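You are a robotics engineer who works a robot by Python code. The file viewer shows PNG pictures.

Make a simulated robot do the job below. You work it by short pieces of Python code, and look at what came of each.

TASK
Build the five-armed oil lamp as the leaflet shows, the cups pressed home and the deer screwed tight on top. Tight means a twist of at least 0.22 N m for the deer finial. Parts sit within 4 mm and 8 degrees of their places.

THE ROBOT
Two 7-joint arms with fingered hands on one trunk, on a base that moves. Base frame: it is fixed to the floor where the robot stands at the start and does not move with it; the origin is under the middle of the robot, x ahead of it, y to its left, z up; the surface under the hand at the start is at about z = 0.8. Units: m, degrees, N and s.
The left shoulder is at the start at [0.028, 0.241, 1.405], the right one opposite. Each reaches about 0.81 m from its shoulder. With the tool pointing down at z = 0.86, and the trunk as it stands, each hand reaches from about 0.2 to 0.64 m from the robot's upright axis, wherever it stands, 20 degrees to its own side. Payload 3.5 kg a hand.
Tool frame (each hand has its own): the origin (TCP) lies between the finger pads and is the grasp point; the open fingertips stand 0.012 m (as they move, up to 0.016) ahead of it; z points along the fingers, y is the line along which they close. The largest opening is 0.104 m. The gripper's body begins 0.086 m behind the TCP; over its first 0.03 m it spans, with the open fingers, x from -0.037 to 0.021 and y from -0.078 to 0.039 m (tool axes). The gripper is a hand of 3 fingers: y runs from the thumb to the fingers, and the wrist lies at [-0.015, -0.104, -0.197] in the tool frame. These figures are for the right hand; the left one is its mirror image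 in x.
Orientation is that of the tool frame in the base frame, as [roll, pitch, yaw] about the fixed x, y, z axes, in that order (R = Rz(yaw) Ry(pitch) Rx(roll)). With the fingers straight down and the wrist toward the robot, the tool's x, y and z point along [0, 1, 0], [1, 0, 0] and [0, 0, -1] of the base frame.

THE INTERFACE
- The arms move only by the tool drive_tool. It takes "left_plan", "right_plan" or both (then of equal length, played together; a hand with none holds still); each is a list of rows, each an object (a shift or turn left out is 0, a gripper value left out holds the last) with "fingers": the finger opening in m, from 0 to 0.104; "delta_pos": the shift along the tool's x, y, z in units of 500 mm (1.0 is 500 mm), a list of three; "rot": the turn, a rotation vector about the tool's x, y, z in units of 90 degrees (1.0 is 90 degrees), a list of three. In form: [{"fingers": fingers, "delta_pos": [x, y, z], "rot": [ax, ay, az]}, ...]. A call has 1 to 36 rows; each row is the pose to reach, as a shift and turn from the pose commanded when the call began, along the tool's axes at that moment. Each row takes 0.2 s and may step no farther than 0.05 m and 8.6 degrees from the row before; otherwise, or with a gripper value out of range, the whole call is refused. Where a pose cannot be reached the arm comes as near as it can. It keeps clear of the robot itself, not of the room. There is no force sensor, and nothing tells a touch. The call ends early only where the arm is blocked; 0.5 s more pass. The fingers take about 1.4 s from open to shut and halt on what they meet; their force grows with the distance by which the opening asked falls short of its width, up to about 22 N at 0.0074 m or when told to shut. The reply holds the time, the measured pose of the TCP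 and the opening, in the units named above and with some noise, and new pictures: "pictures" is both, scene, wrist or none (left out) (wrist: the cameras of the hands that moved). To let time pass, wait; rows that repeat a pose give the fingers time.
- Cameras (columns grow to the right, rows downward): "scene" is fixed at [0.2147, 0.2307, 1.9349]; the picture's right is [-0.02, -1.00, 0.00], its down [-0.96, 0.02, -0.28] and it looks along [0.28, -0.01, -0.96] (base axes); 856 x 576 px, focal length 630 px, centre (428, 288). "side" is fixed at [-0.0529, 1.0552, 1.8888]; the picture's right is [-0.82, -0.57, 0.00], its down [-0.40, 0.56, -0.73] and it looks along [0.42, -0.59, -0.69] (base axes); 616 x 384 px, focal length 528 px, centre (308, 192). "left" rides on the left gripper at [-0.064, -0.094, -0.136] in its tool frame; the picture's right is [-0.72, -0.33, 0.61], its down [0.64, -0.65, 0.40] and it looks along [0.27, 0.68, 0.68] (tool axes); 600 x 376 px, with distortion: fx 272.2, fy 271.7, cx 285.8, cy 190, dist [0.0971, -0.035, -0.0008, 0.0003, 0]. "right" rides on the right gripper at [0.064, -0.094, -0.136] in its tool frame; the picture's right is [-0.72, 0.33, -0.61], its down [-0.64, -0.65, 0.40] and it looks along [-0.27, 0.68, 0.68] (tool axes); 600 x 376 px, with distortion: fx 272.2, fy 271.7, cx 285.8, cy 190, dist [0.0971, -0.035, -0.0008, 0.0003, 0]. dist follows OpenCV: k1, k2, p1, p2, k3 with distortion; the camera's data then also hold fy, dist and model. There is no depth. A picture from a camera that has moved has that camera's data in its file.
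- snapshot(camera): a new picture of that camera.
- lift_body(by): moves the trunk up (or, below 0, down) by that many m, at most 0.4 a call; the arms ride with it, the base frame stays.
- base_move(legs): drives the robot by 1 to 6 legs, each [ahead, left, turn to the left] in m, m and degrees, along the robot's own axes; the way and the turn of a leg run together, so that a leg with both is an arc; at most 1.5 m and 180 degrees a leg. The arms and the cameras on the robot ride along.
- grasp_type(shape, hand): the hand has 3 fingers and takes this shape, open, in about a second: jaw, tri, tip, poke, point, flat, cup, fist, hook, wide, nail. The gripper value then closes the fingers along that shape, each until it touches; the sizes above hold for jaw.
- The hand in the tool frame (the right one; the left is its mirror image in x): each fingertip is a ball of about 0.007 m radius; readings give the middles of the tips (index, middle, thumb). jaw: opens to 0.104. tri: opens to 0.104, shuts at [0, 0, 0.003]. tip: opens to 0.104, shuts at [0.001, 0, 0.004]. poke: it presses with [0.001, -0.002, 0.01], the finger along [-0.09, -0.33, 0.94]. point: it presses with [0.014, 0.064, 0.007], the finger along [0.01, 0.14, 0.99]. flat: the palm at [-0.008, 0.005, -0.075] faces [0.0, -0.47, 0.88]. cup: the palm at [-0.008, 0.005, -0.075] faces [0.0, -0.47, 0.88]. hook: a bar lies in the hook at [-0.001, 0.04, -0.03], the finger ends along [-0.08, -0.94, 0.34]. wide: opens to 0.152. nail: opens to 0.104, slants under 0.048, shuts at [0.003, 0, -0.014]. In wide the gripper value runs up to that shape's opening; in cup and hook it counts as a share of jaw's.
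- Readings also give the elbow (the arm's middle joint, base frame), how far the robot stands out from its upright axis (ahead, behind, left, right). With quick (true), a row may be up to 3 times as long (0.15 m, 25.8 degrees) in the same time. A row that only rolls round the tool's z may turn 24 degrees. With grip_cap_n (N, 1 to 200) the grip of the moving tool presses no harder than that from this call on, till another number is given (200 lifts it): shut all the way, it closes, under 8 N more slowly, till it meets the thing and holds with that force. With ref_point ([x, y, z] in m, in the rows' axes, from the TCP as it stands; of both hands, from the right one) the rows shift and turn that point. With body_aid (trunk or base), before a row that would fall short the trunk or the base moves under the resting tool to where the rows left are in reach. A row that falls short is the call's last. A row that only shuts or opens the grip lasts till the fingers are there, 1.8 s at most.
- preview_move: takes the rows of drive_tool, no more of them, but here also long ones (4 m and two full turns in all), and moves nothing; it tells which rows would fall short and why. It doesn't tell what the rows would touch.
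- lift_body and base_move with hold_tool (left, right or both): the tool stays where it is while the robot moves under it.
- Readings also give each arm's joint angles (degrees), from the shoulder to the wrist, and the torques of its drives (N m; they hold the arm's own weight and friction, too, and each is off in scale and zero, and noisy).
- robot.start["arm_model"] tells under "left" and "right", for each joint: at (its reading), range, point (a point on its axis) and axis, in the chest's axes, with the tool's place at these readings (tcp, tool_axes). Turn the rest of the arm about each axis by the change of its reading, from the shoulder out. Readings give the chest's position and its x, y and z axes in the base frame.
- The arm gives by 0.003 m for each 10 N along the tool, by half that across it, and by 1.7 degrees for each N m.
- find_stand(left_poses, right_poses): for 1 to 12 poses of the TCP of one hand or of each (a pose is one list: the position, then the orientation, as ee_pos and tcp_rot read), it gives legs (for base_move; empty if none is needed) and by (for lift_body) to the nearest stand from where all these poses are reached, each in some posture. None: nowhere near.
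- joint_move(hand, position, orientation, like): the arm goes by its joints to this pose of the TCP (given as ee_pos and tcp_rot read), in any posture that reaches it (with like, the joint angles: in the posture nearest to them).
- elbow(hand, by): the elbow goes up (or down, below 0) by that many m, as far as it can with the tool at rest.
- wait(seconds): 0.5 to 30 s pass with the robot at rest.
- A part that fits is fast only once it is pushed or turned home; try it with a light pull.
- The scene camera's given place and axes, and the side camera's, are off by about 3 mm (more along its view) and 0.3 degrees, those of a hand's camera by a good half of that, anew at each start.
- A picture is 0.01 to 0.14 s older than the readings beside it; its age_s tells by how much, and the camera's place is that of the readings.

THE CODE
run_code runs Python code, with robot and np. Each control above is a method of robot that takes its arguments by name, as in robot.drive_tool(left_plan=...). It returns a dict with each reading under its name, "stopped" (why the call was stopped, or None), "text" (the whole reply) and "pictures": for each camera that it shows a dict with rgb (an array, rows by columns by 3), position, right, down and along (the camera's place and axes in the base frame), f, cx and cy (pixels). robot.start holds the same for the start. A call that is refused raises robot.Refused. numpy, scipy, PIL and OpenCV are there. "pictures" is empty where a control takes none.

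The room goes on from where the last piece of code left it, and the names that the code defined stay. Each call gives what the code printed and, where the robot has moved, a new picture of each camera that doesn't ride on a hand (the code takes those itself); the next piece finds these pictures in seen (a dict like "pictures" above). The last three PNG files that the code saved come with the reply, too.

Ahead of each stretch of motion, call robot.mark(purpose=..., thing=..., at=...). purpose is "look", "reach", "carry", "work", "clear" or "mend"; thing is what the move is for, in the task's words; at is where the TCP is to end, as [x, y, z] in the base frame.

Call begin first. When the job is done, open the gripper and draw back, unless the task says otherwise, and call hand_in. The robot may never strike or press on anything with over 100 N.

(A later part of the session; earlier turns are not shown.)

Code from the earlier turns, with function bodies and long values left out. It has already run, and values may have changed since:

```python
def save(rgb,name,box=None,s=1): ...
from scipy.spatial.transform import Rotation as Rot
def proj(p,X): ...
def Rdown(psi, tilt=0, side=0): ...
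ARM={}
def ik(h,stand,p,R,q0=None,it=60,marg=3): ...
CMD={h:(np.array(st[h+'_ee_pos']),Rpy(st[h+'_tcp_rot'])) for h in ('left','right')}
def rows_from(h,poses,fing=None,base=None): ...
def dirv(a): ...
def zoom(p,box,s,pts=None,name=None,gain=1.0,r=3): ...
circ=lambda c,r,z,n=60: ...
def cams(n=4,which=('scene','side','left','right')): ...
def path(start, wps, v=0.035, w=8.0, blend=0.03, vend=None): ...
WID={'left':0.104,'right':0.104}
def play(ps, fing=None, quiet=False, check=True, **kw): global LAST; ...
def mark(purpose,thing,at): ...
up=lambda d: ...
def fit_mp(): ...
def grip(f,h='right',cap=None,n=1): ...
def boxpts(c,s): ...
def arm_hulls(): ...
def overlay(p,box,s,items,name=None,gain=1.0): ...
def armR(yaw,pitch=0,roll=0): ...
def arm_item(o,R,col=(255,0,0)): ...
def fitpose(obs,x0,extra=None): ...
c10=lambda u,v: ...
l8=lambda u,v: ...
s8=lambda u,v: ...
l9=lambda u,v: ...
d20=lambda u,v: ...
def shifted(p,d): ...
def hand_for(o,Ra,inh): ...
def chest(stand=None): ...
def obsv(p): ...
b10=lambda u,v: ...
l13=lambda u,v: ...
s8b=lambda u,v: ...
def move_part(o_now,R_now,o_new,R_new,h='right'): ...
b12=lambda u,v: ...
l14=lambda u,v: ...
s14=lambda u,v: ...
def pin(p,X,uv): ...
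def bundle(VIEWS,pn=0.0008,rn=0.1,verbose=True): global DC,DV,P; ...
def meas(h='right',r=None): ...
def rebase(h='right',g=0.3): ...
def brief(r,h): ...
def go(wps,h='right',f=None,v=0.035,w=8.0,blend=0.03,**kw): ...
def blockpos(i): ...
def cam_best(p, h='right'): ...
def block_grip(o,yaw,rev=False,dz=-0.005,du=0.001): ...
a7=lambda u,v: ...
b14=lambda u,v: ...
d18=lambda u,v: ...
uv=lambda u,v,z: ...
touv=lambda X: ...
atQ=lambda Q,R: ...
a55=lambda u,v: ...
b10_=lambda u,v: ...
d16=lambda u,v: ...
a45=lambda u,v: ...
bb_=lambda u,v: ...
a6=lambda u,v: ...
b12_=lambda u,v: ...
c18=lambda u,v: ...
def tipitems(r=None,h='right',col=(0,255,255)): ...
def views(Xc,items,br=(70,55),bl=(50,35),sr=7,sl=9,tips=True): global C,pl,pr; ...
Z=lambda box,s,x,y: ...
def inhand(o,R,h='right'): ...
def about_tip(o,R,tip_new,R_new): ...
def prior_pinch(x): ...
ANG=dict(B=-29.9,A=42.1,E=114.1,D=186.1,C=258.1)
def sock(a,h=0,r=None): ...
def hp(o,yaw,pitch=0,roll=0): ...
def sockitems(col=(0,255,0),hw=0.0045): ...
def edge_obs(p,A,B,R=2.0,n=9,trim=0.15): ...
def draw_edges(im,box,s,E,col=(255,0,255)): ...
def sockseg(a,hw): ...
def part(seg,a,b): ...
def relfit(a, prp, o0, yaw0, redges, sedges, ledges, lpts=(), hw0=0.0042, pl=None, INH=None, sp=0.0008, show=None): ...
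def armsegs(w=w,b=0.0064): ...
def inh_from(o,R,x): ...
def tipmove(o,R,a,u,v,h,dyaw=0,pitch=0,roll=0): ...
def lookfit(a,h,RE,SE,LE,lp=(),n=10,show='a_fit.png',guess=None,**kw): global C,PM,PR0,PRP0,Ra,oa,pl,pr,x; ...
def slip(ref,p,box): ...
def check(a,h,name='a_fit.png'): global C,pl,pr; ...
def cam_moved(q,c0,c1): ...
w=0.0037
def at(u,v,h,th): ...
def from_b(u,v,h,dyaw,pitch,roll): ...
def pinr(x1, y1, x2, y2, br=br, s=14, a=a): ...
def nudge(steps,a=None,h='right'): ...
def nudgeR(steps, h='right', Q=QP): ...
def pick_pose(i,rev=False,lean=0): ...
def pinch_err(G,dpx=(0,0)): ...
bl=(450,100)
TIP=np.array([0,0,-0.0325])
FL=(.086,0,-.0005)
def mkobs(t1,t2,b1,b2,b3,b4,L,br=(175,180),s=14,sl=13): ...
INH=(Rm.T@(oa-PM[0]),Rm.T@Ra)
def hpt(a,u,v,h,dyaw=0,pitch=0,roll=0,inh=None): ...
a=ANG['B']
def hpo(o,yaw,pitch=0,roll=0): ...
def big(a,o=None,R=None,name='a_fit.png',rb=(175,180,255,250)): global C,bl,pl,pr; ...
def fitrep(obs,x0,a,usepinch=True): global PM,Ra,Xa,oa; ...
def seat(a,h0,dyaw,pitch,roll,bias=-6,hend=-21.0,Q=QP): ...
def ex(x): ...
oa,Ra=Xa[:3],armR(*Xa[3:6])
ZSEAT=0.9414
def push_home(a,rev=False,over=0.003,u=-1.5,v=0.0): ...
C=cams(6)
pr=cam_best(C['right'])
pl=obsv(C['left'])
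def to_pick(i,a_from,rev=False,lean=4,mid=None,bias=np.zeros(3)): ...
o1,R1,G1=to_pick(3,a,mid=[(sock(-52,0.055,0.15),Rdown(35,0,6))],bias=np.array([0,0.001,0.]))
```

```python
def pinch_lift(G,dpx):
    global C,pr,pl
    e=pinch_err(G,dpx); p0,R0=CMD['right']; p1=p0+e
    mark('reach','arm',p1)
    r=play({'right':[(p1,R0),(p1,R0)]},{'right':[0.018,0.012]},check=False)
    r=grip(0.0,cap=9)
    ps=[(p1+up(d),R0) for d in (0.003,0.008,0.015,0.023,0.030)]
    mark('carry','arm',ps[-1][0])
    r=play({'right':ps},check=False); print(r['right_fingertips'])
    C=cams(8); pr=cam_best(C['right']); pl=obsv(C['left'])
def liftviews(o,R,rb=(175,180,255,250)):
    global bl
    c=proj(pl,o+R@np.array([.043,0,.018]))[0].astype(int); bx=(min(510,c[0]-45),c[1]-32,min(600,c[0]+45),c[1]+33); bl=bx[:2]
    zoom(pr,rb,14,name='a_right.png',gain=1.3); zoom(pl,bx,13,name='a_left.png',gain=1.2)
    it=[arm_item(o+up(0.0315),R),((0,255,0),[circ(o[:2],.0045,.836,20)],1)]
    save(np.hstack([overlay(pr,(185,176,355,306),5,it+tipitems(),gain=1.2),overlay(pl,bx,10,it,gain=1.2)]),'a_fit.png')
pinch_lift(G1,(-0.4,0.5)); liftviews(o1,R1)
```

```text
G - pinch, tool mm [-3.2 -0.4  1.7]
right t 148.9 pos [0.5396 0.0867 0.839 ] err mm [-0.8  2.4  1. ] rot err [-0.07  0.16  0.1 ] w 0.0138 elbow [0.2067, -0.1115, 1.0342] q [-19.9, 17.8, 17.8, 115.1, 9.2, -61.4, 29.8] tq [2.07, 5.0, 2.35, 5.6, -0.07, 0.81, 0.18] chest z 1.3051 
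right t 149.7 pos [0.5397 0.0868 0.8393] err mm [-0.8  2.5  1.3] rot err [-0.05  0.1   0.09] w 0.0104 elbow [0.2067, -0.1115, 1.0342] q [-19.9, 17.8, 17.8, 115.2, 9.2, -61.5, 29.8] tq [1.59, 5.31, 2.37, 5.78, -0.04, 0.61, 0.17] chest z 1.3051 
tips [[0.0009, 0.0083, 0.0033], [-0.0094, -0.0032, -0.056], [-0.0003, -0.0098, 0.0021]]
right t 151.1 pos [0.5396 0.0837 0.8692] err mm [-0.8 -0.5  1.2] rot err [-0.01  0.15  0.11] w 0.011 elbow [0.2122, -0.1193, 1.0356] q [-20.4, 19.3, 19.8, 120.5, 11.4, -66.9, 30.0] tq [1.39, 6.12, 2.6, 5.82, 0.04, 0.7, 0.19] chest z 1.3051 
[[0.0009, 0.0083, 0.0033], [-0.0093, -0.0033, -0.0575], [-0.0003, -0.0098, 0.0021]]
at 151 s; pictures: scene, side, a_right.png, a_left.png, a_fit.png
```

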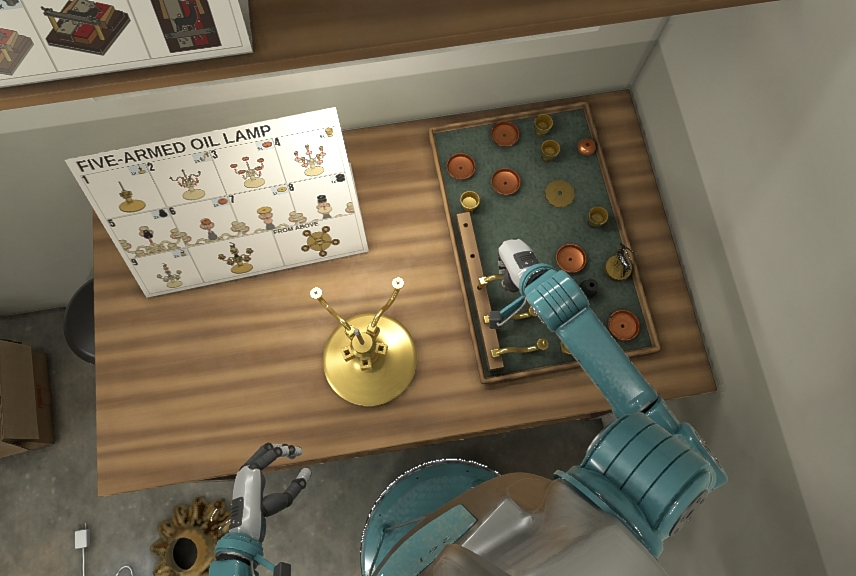

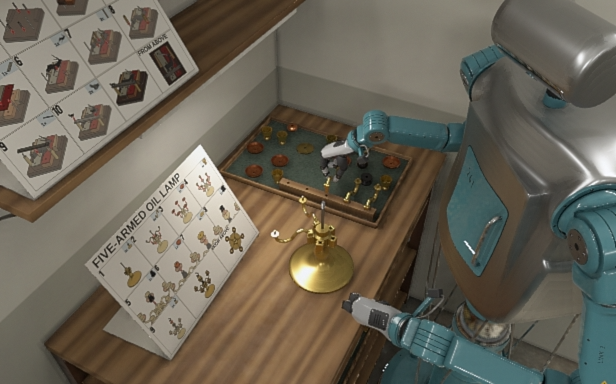

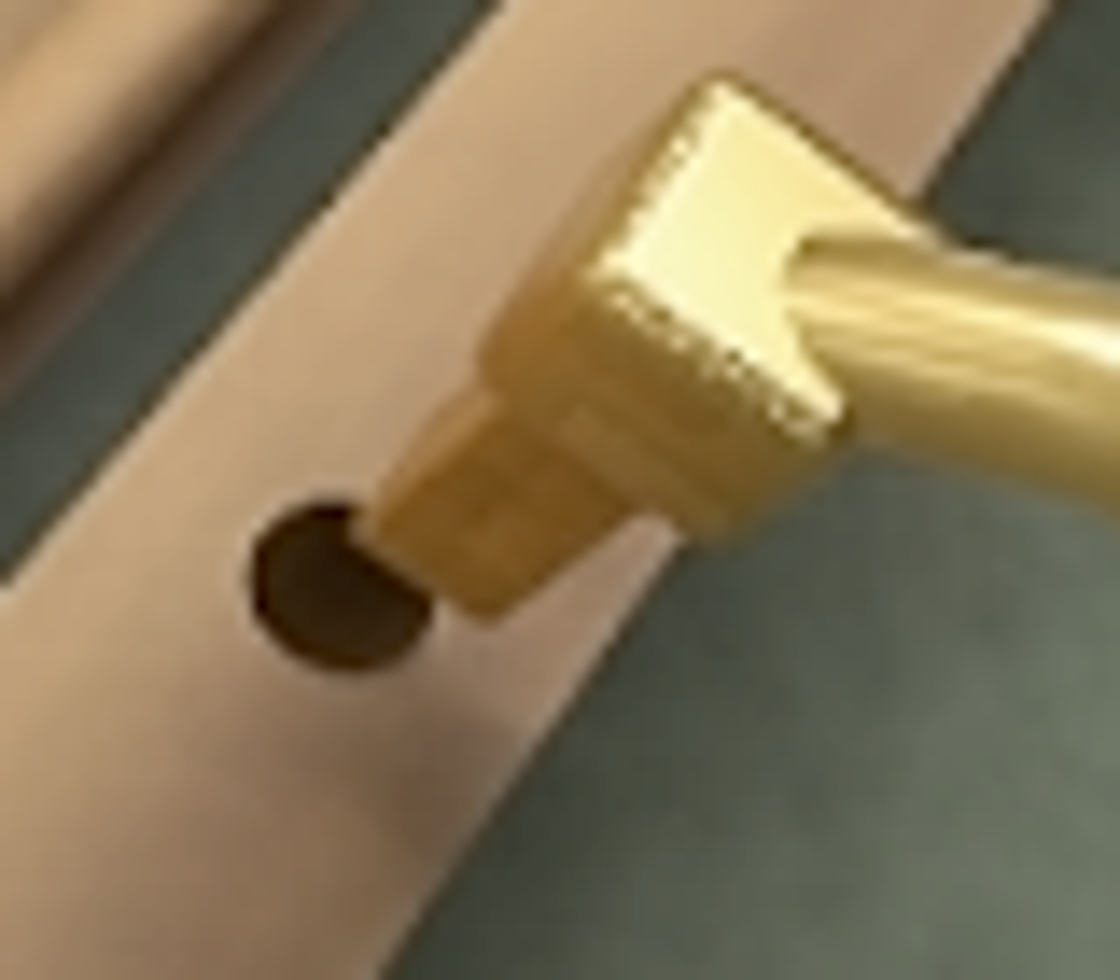

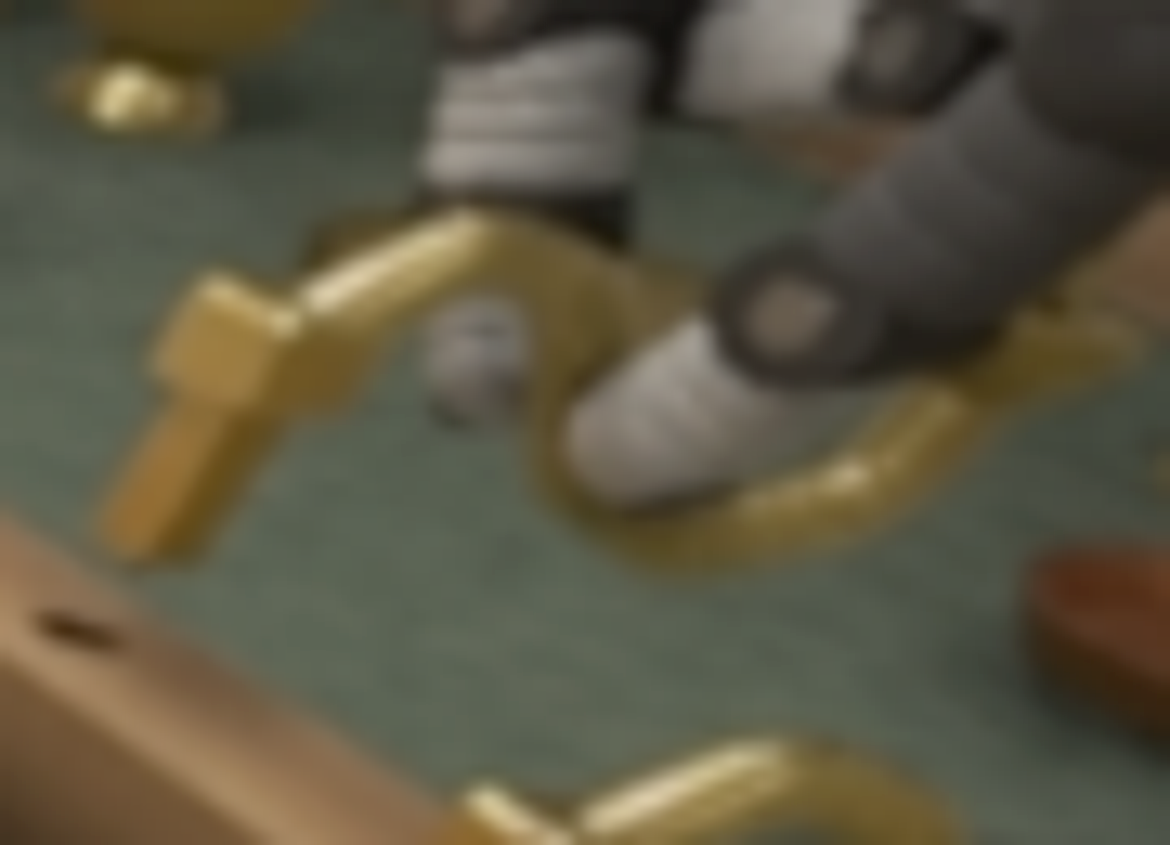

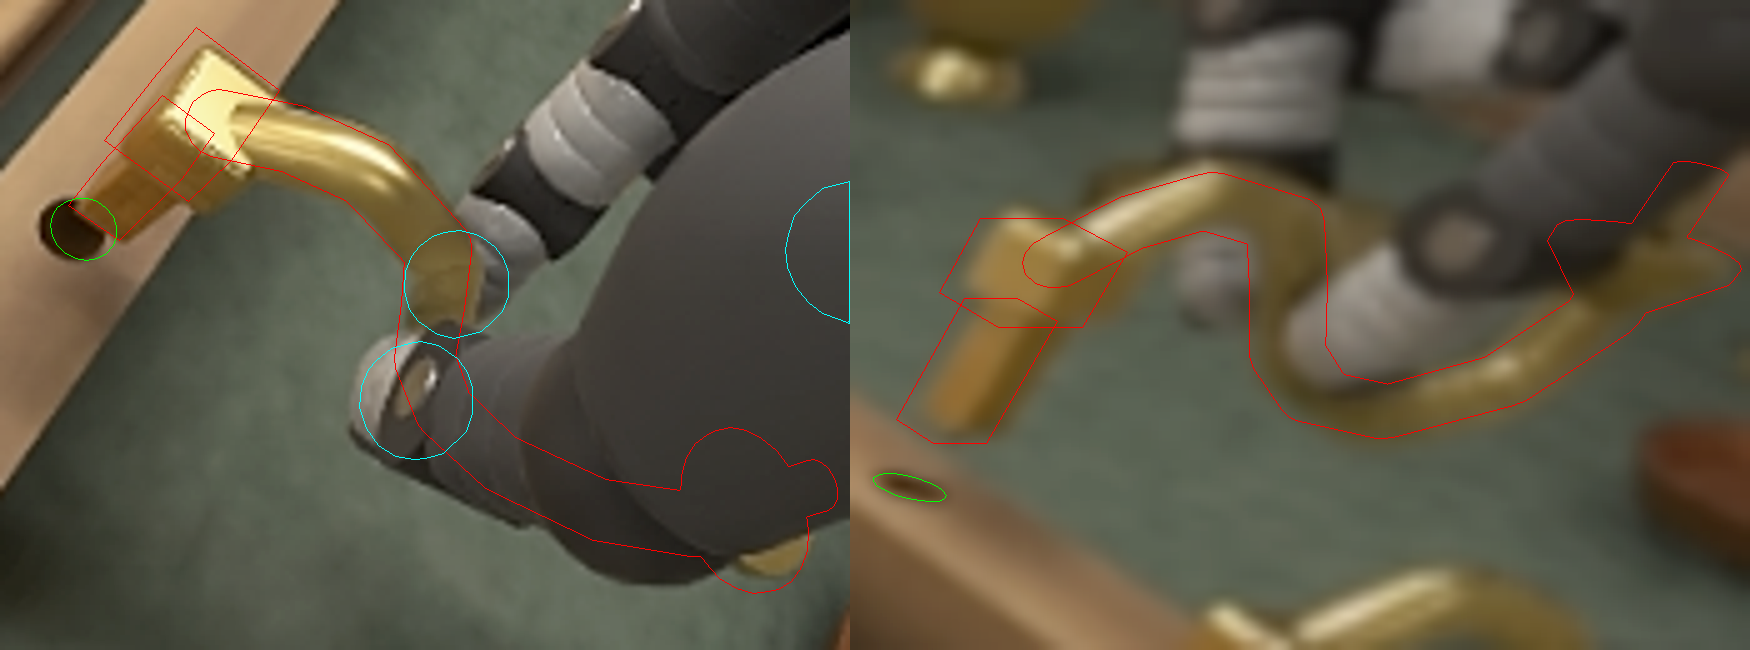

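```python
INH=(np.array([0.0396,0.0002,-0.0066]),INH[1])
a=ANG['E']; RA=armR(a)
pm,Rm=meas('right'); oa=pm+Rm@INH[0]
wps=[hpo(oa+up(0.06),-72,0),hpt(-38,75,0,42,-2,0,0),hpt(5,45,0,44,0,-1,0),hpt(50,32,0,44,0,-3,2),hpt(92,20,0,38,0,-6,6),hpt(a,4,1.5,22,0,-7,9),hpt(a,1.3,1.5,15,0,-7,9),hpt(a,1.3,1.5,5,0,-7,9)]
ps=path(CMD['right'],wps,v=0.03,w=8,blend=0.018); print(len(ps))
t=robot.preview_move(right_plan=rows_from('right',ps))['text']; print(t)
if t.startswith('every'):
    mark('carry','arm',wps[-1][0]); r=play({'right':ps},check=False); print(r['right_fingertips']); big(a)
```

```text
30
right hand would fall short: row 27, 28, 29, 30 (row 27: joint 3, 7 at its end (1 is at the shoulder); short by 0.005 m and 78.0 degrees; another posture of the arm reaches the last pose; with body_aid the robot looks for a place from which the rows are in reach)
right fingertips at the last pose, as now bent (base frame): [[0.383, 0.385, 0.963], [0.401, 0.396, 1.022], [0.4, 0.393, 0.961]]
at 151 s; pictures: scene, side
```

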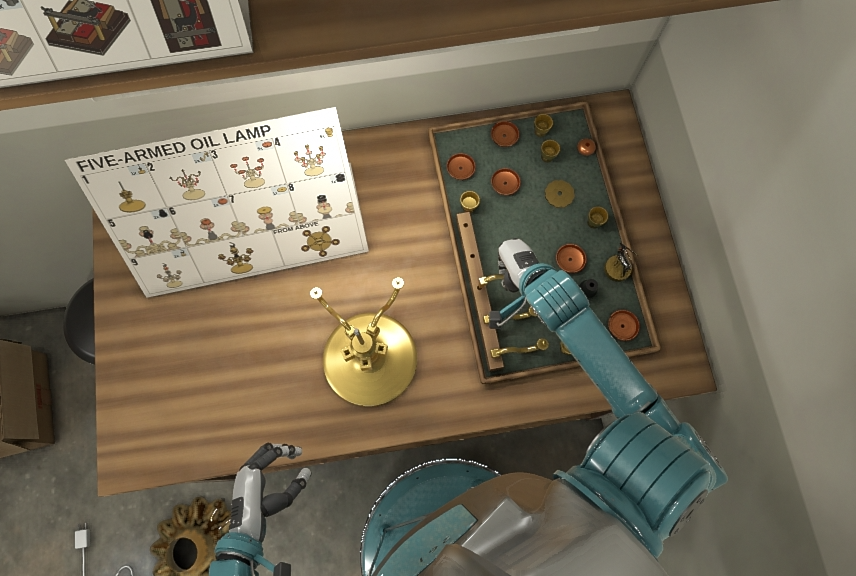

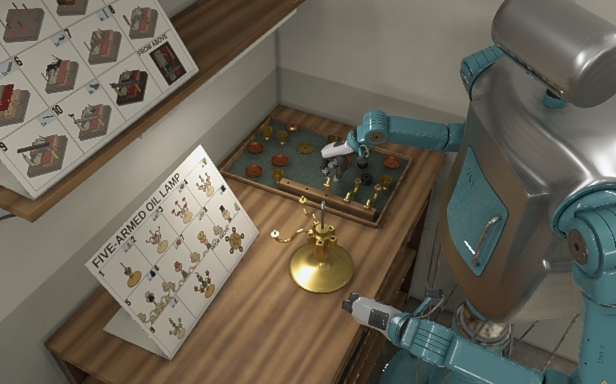

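```python
def prev(wps,h='right',start=None):
    ps=path(start or CMD[h],wps,v=0.03,w=8,blend=0.018); k=int(np.ceil(len(ps)/36)); t=robot.preview_move(**{h+'_plan':rows_from(h,ps[::-1][::k][::-1])})['text']; return t.split('\n')[0],len(ps)
for ro,pi in [(-9,-7),(-6,-7),(0,-7),(4,-7),(-9,0)]:
    sg=np.sign(ro)
    wps=[hpo(oa+up(0.06),-72,0),hpt(-38,75,0,42,-2,0,0),hpt(5,45,0,44,0,-1,0),hpt(50,32,0,44,0,-3,ro/4),hpt(92,20,0,38,0,-6,ro*.7),hpt(a,4,1.5*sg,22,0,pi,ro),hpt(a,1.3,1.5*sg,5,0,pi,ro)]
    print(ro,pi,prev(wps)); print('   seat',prev(wps+[hpt(a,0,0,-8,0,-1.5,0),hpt(a,0,0,-20,0,-1.5,0)]))
aC=ANG['C']-360
for ro in (9,-9):
    print('C',ro,prev([hpo(oa+up(0.06),-82,0),hpt(aC+8,40,0,25,0,-4,ro/2),hpt(aC,1,0,5,0,-7,ro),hpt(aC,0,0,-8,0,-1.5,0),hpt(aC,0,0,-20,0,-1.5,0)]))
```

```text
-9 -7 ('right hand would fall short: row 27, 28, 29 (row 27: joint 6, 7 at its end (1 is at the shoulder); short by 0.005 m and 111.0 degrees; another posture of the arm reaches the last pose; with body_aid the robot looks for a place from which the rows are in reach)', 29)
   seat ('right hand would fall short: row 27, 28, 29, 30, 31 (row 27: joint 6, 7 at its end (1 is at the shoulder); short by 0.006 m and 112.0 degrees; another posture of the arm reaches the last pose; with body_aid the robot looks for a place from which the rows are in reach)', 31)
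-6 -7 ('right hand would fall short: row 27, 28, 29 (row 27: joint 6, 7 at its end (1 is at the shoulder); short by 0.006 m and 109.0 degrees; another posture of the arm reaches the last pose; with body_aid the robot looks for a place from which the rows are in reach)', 29)
   seat ('right hand would fall short: row 27, 28, 29, 30, 31 (row 27: joint 6, 7 at its end (1 is at the shoulder); short by 0.005 m and 112.0 degrees; another posture of the arm reaches the last pose; with body_aid the robot looks for a place from which the rows are in reach)', 31)
0 -7 ('right hand would fall short: row 27, 28, 29 (row 27: joint 6, 7 at its end (1 is at the shoulder); short by 0.005 m and 106.0 degrees; another posture of the arm reaches the last pose; with body_aid the robot looks for a place from which the rows are in reach)', 29)
   seat ('right hand would fall short: row 26, 27, 28, 29, 30 (row 26: joint 6, 7 at its end (1 is at the shoulder); short by 0.004 m and 110.0 degrees; another posture of the arm reaches the last pose; with body_aid the robot looks for a place from which the rows are in reach)', 30)
4 -7 ('right hand would fall short: row 27, 28, 29 (row 27: joint 6, 7 at its end (1 is at the shoulder); short by 0.005 m and 103.0 degrees; another posture of the arm reaches the last pose; with body_aid the robot looks for a place from which the rows are in reach)', 29)
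   seat ('right hand would fall short: row 27, 28, 29, 30, 31 (row 27: joint 6, 7 at its end (1 is at the shoulder); short by 0.006 m and 105.0 degrees; another posture of the arm reaches the last pose; with body_aid the robot looks for a place from which the rows are in reach)', 31)
-9 0 ('right hand would fall short: row 27, 28, 29 (row 27: joint 6, 7 at its end (1 is at the shoulder); short by 0.006 m and 114.0 degrees; another posture of the arm reaches the last pose; with body_aid the robot looks for a place from which the rows are in reach)', 29)
   seat ('right hand would fall short: row 27, 28, 29, 30, 31 (row 27: joint 6, 7 at its end (1 is at the shoulder); short by 0.005 m and 116.0 degrees; another posture of the arm reaches the last pose; with body_aid the robot looks for a place from which the rows are in reach)', 31)
C 9 ('every row is in reach', 14)
C -9 ('every row is in reach', 14)
at 151 s; pictures: scene, side
```

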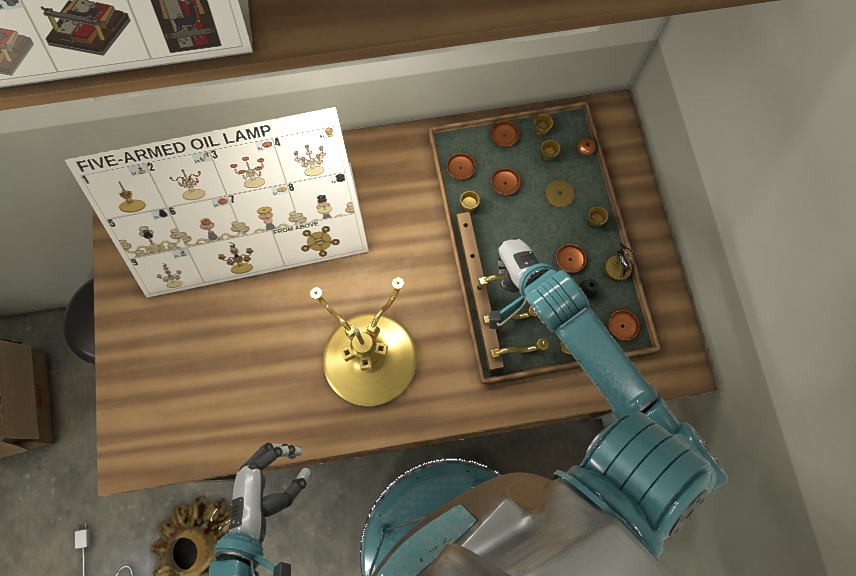

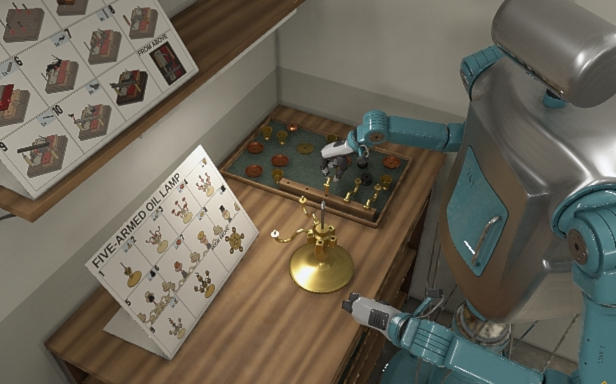

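```python
aD=ANG['D']-360
for ro in (9,0,-9):
    print('D',ro,prev([hpo(oa+up(0.06),-82,0),hpt(aC+8,50,0,44,0,-2,0),hpt(aD+20,30,0,40,0,-4,ro/2),hpt(aD,1,0,5,0,-7,ro),hpt(aD,0,0,-8,0,-1.5,0),hpt(aD,0,0,-20,0,-1.5,0)]))
def pl6(pR): return [round(float(v),4) for v in pR[0]]+[round(float(v),1) for v in Rot.from_matrix(pR[1]).as_euler('xyz',degrees=True)]
for nm,aa in (('E',ANG['E']),('D',aD)):
    print(nm,robot.find_stand(right_poses=[pl6(hpt(aa,1,0,5,0,-7,9)),pl6(hpt(aa,0,0,-20,0,-1.5,0))])['text'])
```

```text
D 9 ('right hand would fall short: row 8, 10, 11, 12, 13, 14, 15, 16, 17, 18, 19, 20, 21, 22 (row 8: joint 4 at its end (1 is at the shoulder); short by 0.011 m and 1.0 degrees; another posture of the arm reaches the last pose; with body_aid the robot looks for a place from which the rows are in reach)', 22)
D 0 ('right hand would fall short: row 8, 9, 10, 11, 12, 13, 14, 15, 16, 17, 18, 19, 20, 21, 22 (row 8: joint 4 at its end (1 is at the shoulder); short by 0.011 m and 1.0 degrees; another posture of the arm reaches the last pose; with body_aid the robot looks for a place from which the rows are in reach)', 22)
D -9 ('right hand would fall short: row 8, 10, 11, 12, 13, 14, 15, 16, 17, 18, 19, 20, 21, 22 (row 8: joint 4 at its end (1 is at the shoulder); short by 0.011 m and 1.0 degrees; another posture of the arm reaches the last pose; with body_aid the robot looks for a place from which the rows are in reach)', 22)
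E legs: []
by: -0.2
D legs: []
by: -0.1
at 151 s; pictures: scene, side
```

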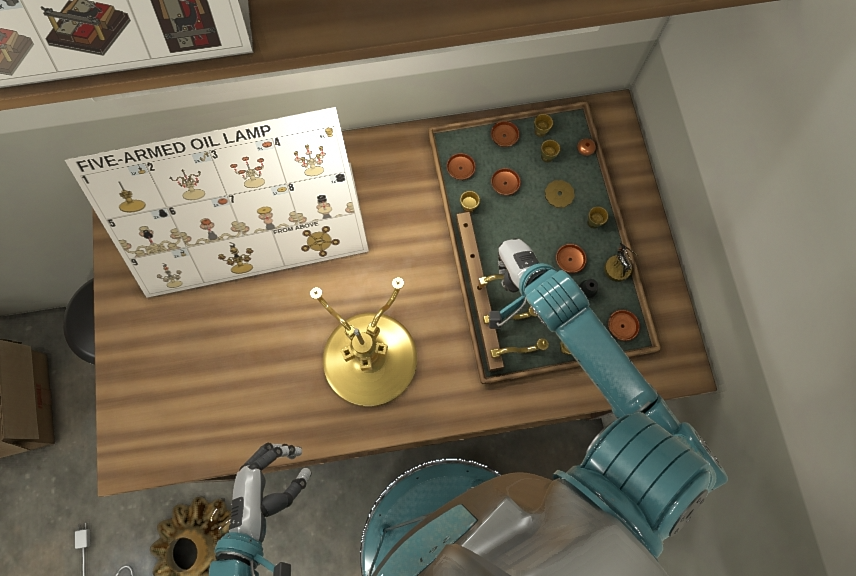

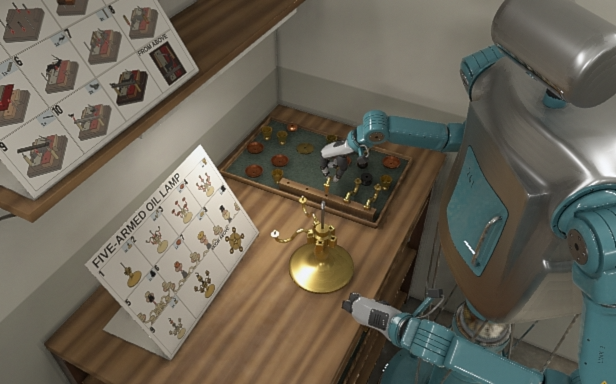

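```python
rng=np.random.default_rng(0)
def sols(p,R,dz=0,h='right',n=40,dxy=(0,0)):
    out=[]; m=ARM[h]
    for k in range(n):
        q0=rng.uniform(m['rng'][:,0],m['rng'][:,1])*0.8
        q,e,pts=ik(h,None,np.asarray(p)-np.array([dxy[0],dxy[1],dz]),R,q0,it=60,marg=1)
        if e<1e-3:
            mg=np.minimum(q-m['rng'][:,0],m['rng'][:,1]-q); out.append((mg.min(),q,pts[3]+np.array([dxy[0],dxy[1],dz])))
    return sorted(out,key=lambda t:-t[0])
def show(nm,pR,dz=0,k=3,**kw):
    S=sols(*pR,dz,**kw); print(nm,'dz',dz,'n',len(S))
    seen_=[]
    for mg,q,el in S:
        if any(np.abs(q-s).max()<40 for s in seen_): continue
        seen_.append(q); print('   marg %.0f'%mg,q.round(0),'elbow',el.round(2))
        if len(seen_)>=k: break
for dz in (0,0.1,-0.1):
    show('E',hpt(ANG['E'],1,0,5,0,-7,9),dz); show('D',hpt(aD,1,0,5,0,-7,9),dz)
show('b4 rev',pick_pose(4,True,4)[3]); show('b5 rev',pick_pose(5,True,4)[3])
```

```text
E dz 0 n 9
   marg 26 [  89.   12. -121.   54.  -33.   88.   44.] elbow [0.45 0.2  1.27]
   marg 20 [  79.   16.  -98.   53.  127.  -95. -129.] elbow [0.45 0.18 1.23]
   marg 9 [ 68.  15. -71.  54. -76. 106.  57.] elbow [0.44 0.17 1.18]
D dz 0 n 7
   marg 5 [  84.    8. -109.   79.  -75.  110.   19.] elbow [0.43 0.21 1.25]
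   marg 1 [ 101.   -3. -135.   79.  128.  -91. -171.] elbow [0.4  0.25 1.32]
E dz 0.1 n 25
   marg 18 [  69.    0. -106.   20.  -51.   96.   32.] elbow [0.39 0.23 1.27]
   marg 18 [  70.   -0. -111.   20.  133.  -95. -149.] elbow [0.38 0.23 1.27]
   marg 13 [  63.   -0.  -69.   20.   92. -102. -146.] elbow [0.38 0.22 1.26]
D dz 0.1 n 13
   marg 12 [  73.    2. -114.   63.  -83.  103.   10.] elbow [0.4  0.23 1.29]
   marg 2 [  71.    3. -110.   63.   93. -106. -170.] elbow [0.4  0.22 1.28]
E dz -0.1 n 14
   marg 17 [ 106.   14. -130.   64.  -20.   89.   46.] elbow [0.45 0.19 1.25]
   marg 12 [ 85.  20. -86.  64. -54. 103.  64.] elbow [0.47 0.16 1.16]
   marg 1 [  73.   17.  -63.   64.  109. -114. -110.] elbow [0.45 0.17 1.11]
D dz -0.1 n 7
   marg 8 [ 107.    6. -120.   87.  126. -105. -164.] elbow [0.43 0.22 1.26]
   marg 1 [  98.   10. -108.   87.  -62.  114.   22.] elbow [0.44 0.21 1.22]
b4 rev dz 0 n 27
   marg 36 [ 46.  66. -79.  85. -75.  79.  41.] elbow [ 0.46 -0.1   1.2 ]
   marg 33 [  45.   66.  -78.   85.  105.  -79. -139.] elbow [ 0.46 -0.1   1.2 ]
   marg 19 [  17.   57.  -34.   85.   87.  -96. -137.] elbow [ 0.42 -0.11  1.14]
b5 rev dz 0 n 27
   marg 44 [ 52.  71. -93. 100. -75.  67.  49.] elbow [ 0.46 -0.12  1.22]
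   marg 42 [  36.   71.  -74.  100.  100.  -73. -130.] elbow [ 0.45 -0.13  1.2 ]
   marg 31 [  70.   70. -116.  100.  111.  -61. -134.] elbow [ 0.47 -0.1   1.24]
at 151 s; pictures: none, as the robot has not moved
```

```python
a=aC; RA=armR(a)
wps=[hpo(oa+up(0.055),-82,0),hpt(a+10,55,0,24,4,-4,4),hpt(a,4,1.5,20,0,-7,9),hpt(a,1.3,1.5,14,0,-7,9),hpt(a,1.3,1.5,5,0,-7,9)]
mark('carry','arm',wps[-1][0]); r=go(wps,v=0.026,w=7,blend=0.016); print(r['right_fingertips']); big(a)
```

```text
right t 156.6 pos [0.3979 0.2624 0.9639] err mm [ 0.9 -0.5 -0.1] rot err [-0.01  0.02 -0.09] w 0.011 elbow [0.4771, 0.1481, 1.2565] q [87.2, 22.6, -119.2, 123.7, 57.7, -113.3, 160.1] tq [10.7, 0.33, 3.85, 2.03, -0.14, -0.76, 0.16] chest z 1.3056 
[[0.0009, 0.0083, 0.0033], [-0.0093, -0.0033, -0.0575], [-0.0003, -0.0098, 0.0021]]
at 157 s; pictures: scene, side, a_right.png, a_left.png, a_fit.png
```

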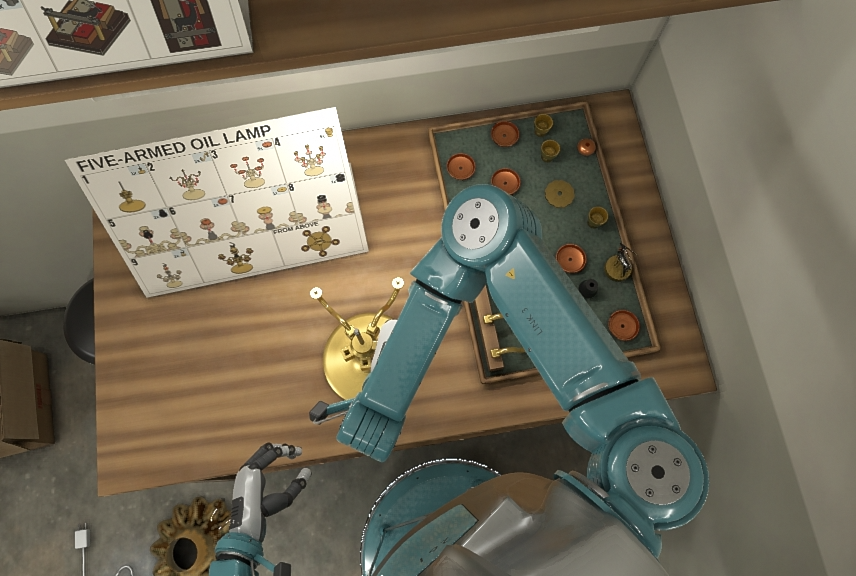

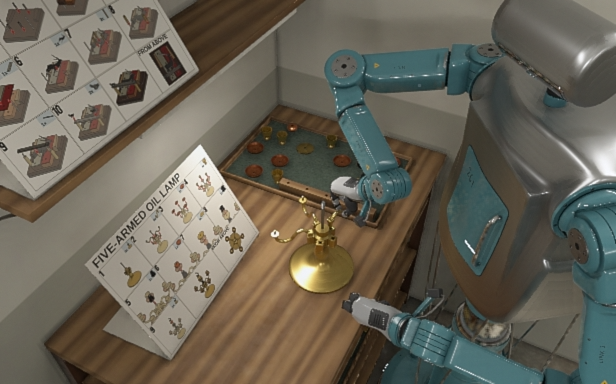

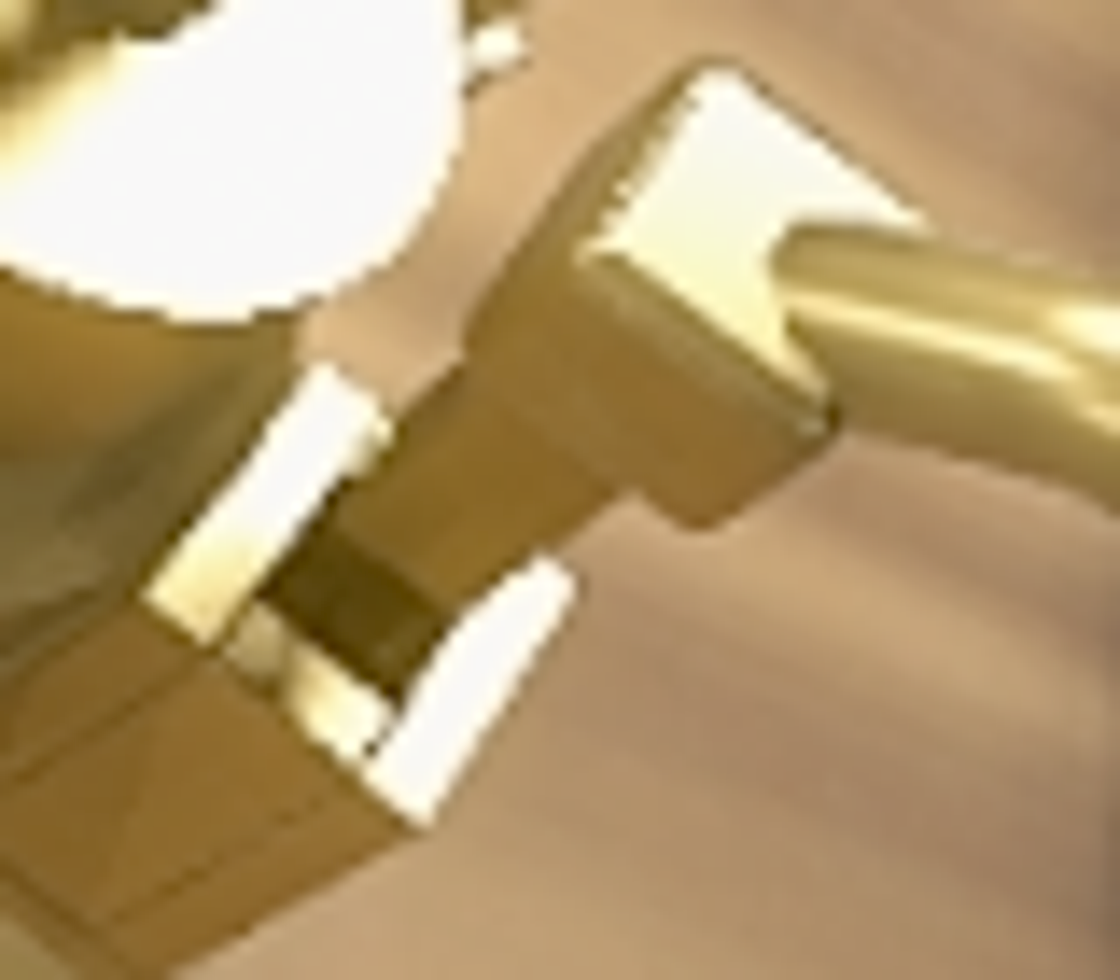

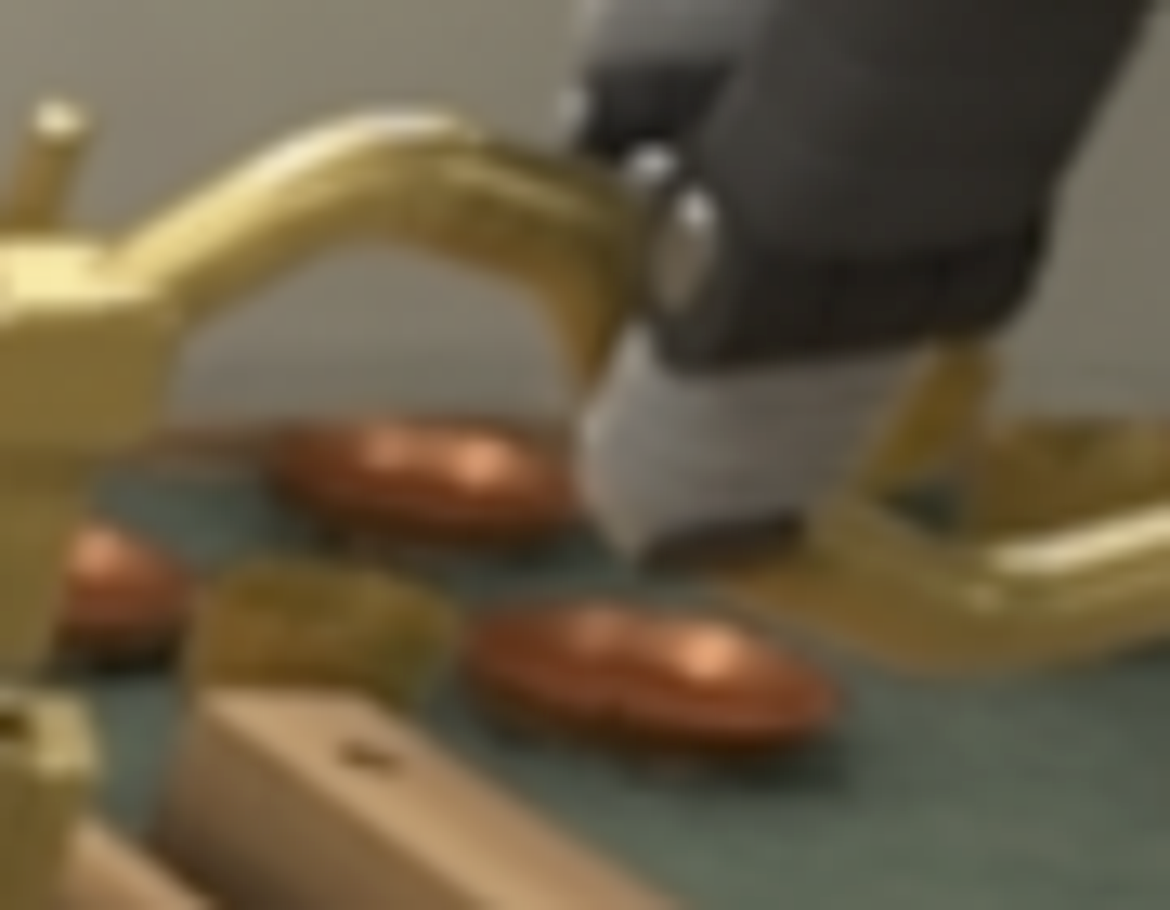

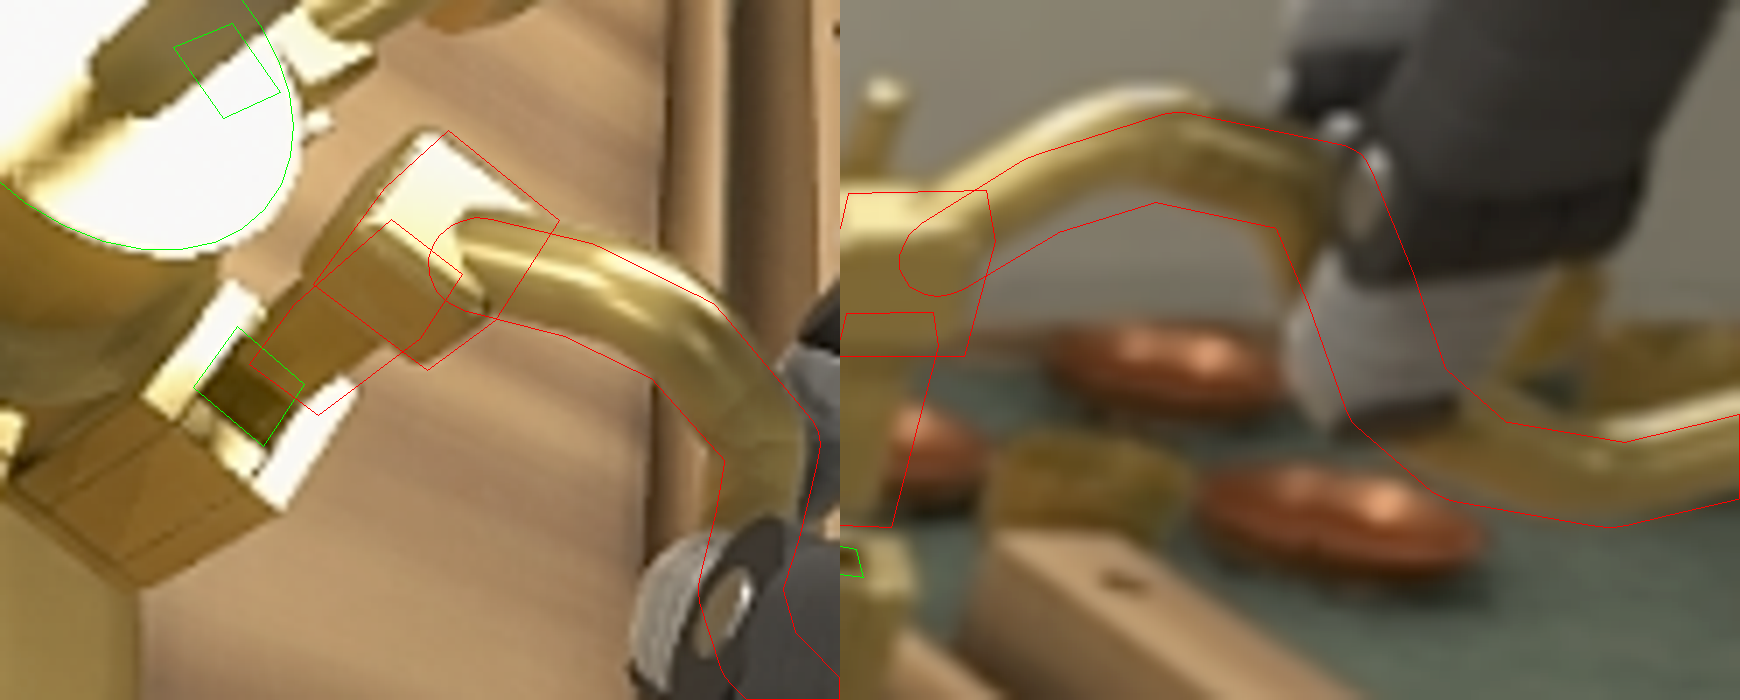

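```python
def lcrop(a,r=0.012):
    global bl
    c=proj(pl,sock(a,0.02)+r*dirv(a))[0]; bx=(int(c[0]-45),int(c[1]-38),int(c[0]+45),int(c[1]+32)); bl=bx[:2]
    zoom(pl,bx,13,name='a_left.png',gain=1.2); return bx
lcrop(a); print(proj(pl,sock(a)+armR(a,-7,9)@np.array([.086,0,.0325])+up(0.005)))
zoom(pl,(510,90,600,170),10,name='a_left2.png',gain=1.2);
```

```text
[[556.08   102.2095]]
at 157 s; pictures: a_left.png, a_left2.png
```

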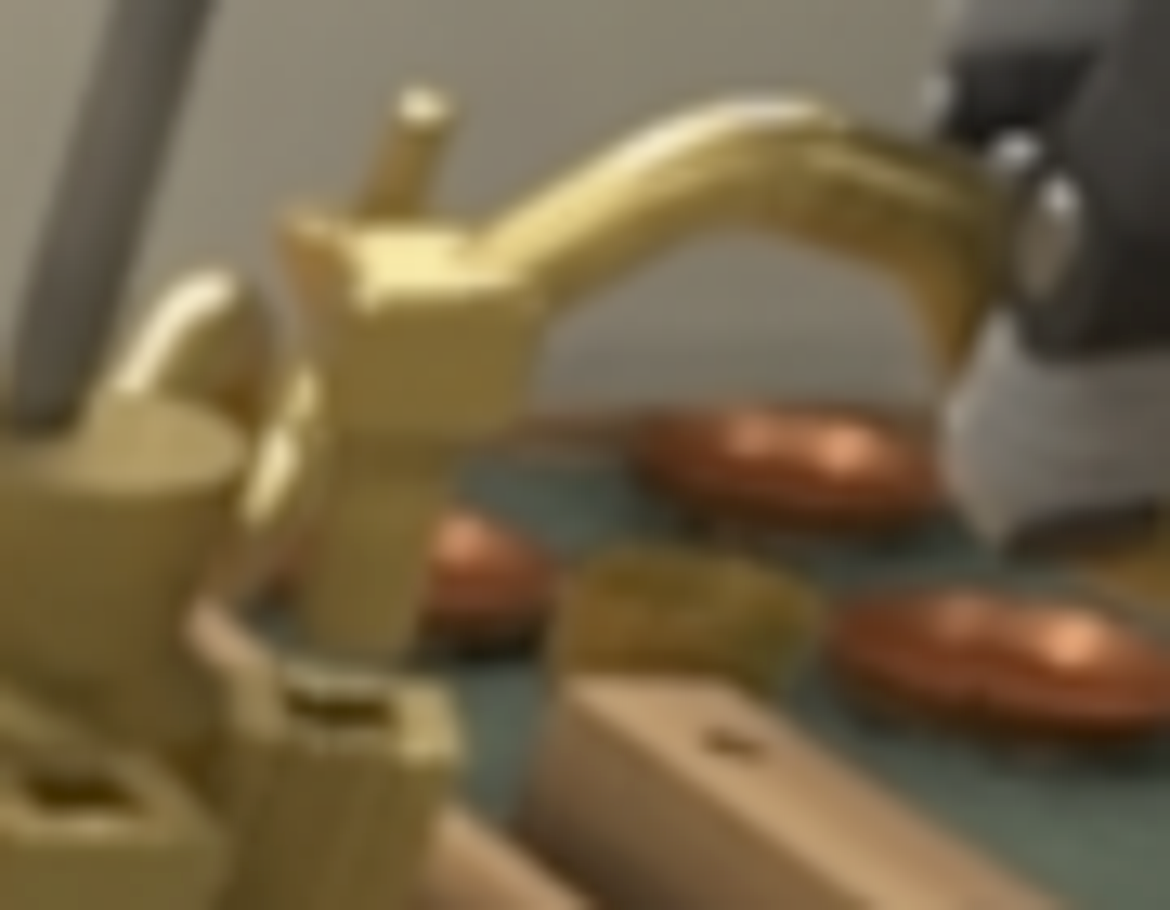

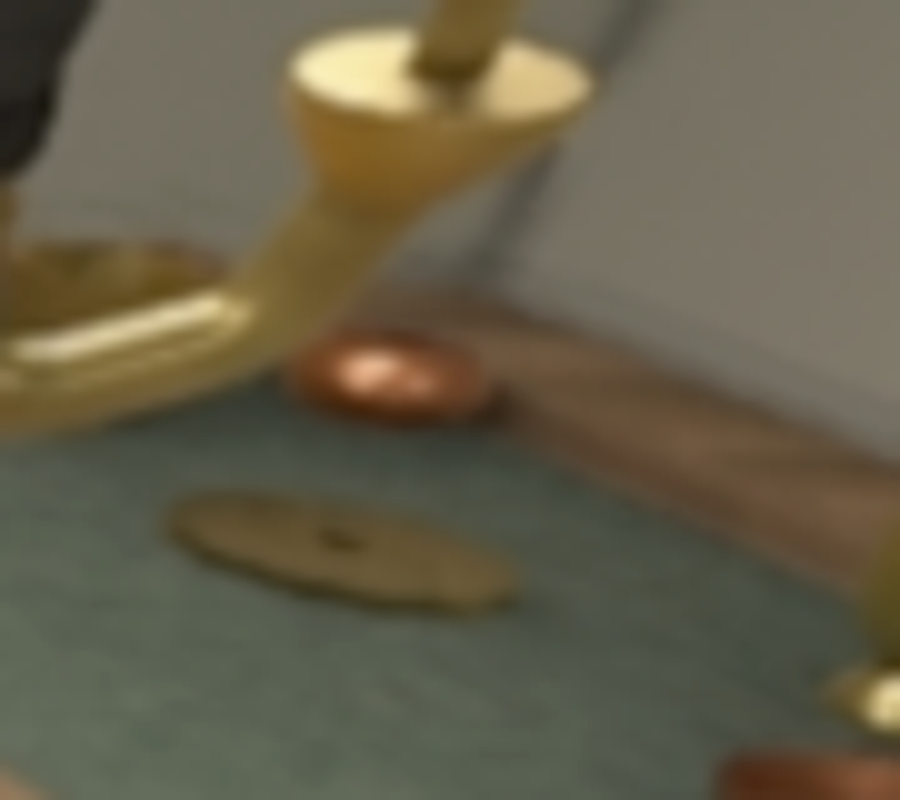

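```python
prp=pinr(256,595,398,708,a=a)
pl0=pl; pl=pin(pl0,sock(a),Z(bl,13,342,707)); print((pl['position']-pl0['position'])*1000)
obs=mkobs((330,528),(462,615),(600,252),(712,80),(812,418),(700,532),[((0,-w,TIP[2]),(360,655),.5),((0,-.0066,-.006),(435,365),.5)])+[(pl,FL,Z((510,90),10,442,77),.8)]
fitrep(obs,np.r_[sock(a,0.038),a,-7,9],a)
```

```text
pin [ 0.4  0.7 -0. ]
[ 0.0054  0.476  -0.5007]
[-0.   0.1  1.   0.9 -1.2  1.2  1.1 -2.4 -0.  -0.2 -0.7  0.6 -0.4 -0.   0.2 -0.5 -0.4  1.   0.8 -1.3 -0.5]
tip [-0.97  1.    5.95] dyaw,pitch,roll [ 2.5 -7.6  8.6]
pinch in arm [ 41.   -1.9 -11.4]
at 157 s; pictures: a_fit.png
```

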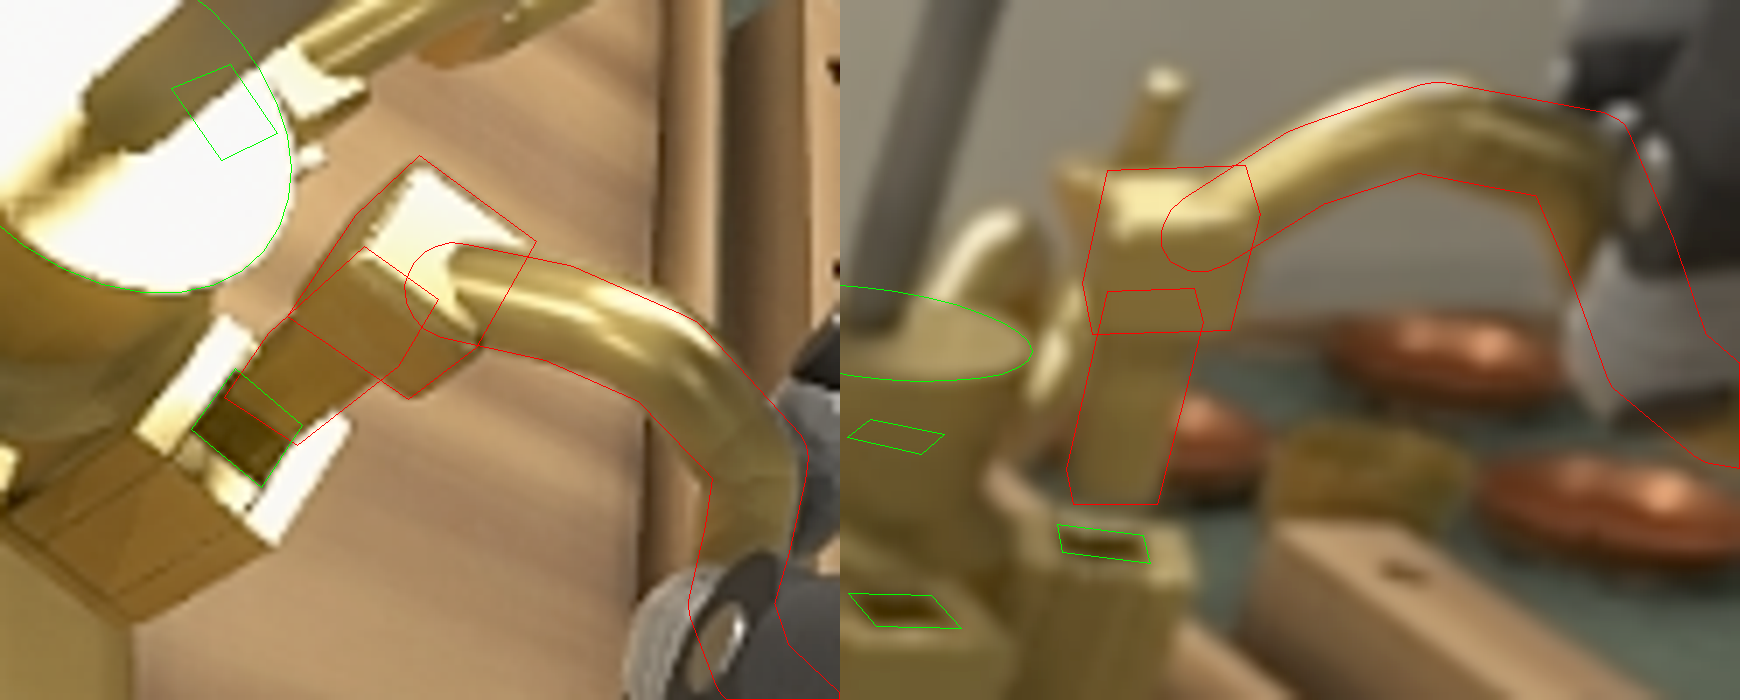

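```python
ps=[tipmove(oa,Ra,a,0.9,1.3,3.2,1.2,-7.3,8.3),tipmove(oa,Ra,a,1.1,1.3,-0.3,0.7,-7.3,8.3)]
r=play({'right':ps})
def big(a,o=None,R=None,name='a_fit.png',rb=(175,180,255,250)):
    global C,pr,pl,bl
    C=cams(8); pr=cam_best(C['right']); pl=obsv(C['left'])
    if o is None: pm,Rm=meas('right'); o=pm+Rm@INH[0]; R=Rm@INH[1]
    zoom(pr,rb,14,name='a_right.png',gain=1.3); bx=lcrop(a)
big(a)
```

```text
right t 157.4 pos [0.3964 0.2618 0.9587] err mm [0.6 0.7 1.2] rot err [ 0.02  0.11 -0.06] w 0.011 elbow [0.4754, 0.1482, 1.2514] q [86.0, 22.8, -118.8, 123.0, 57.7, -113.2, 161.5] tq [11.08, -0.74, 3.75, 2.07, -0.12, -0.95, 0.22] chest z 1.3055
at 157 s; pictures: scene, side, a_right.png, a_left.png
```

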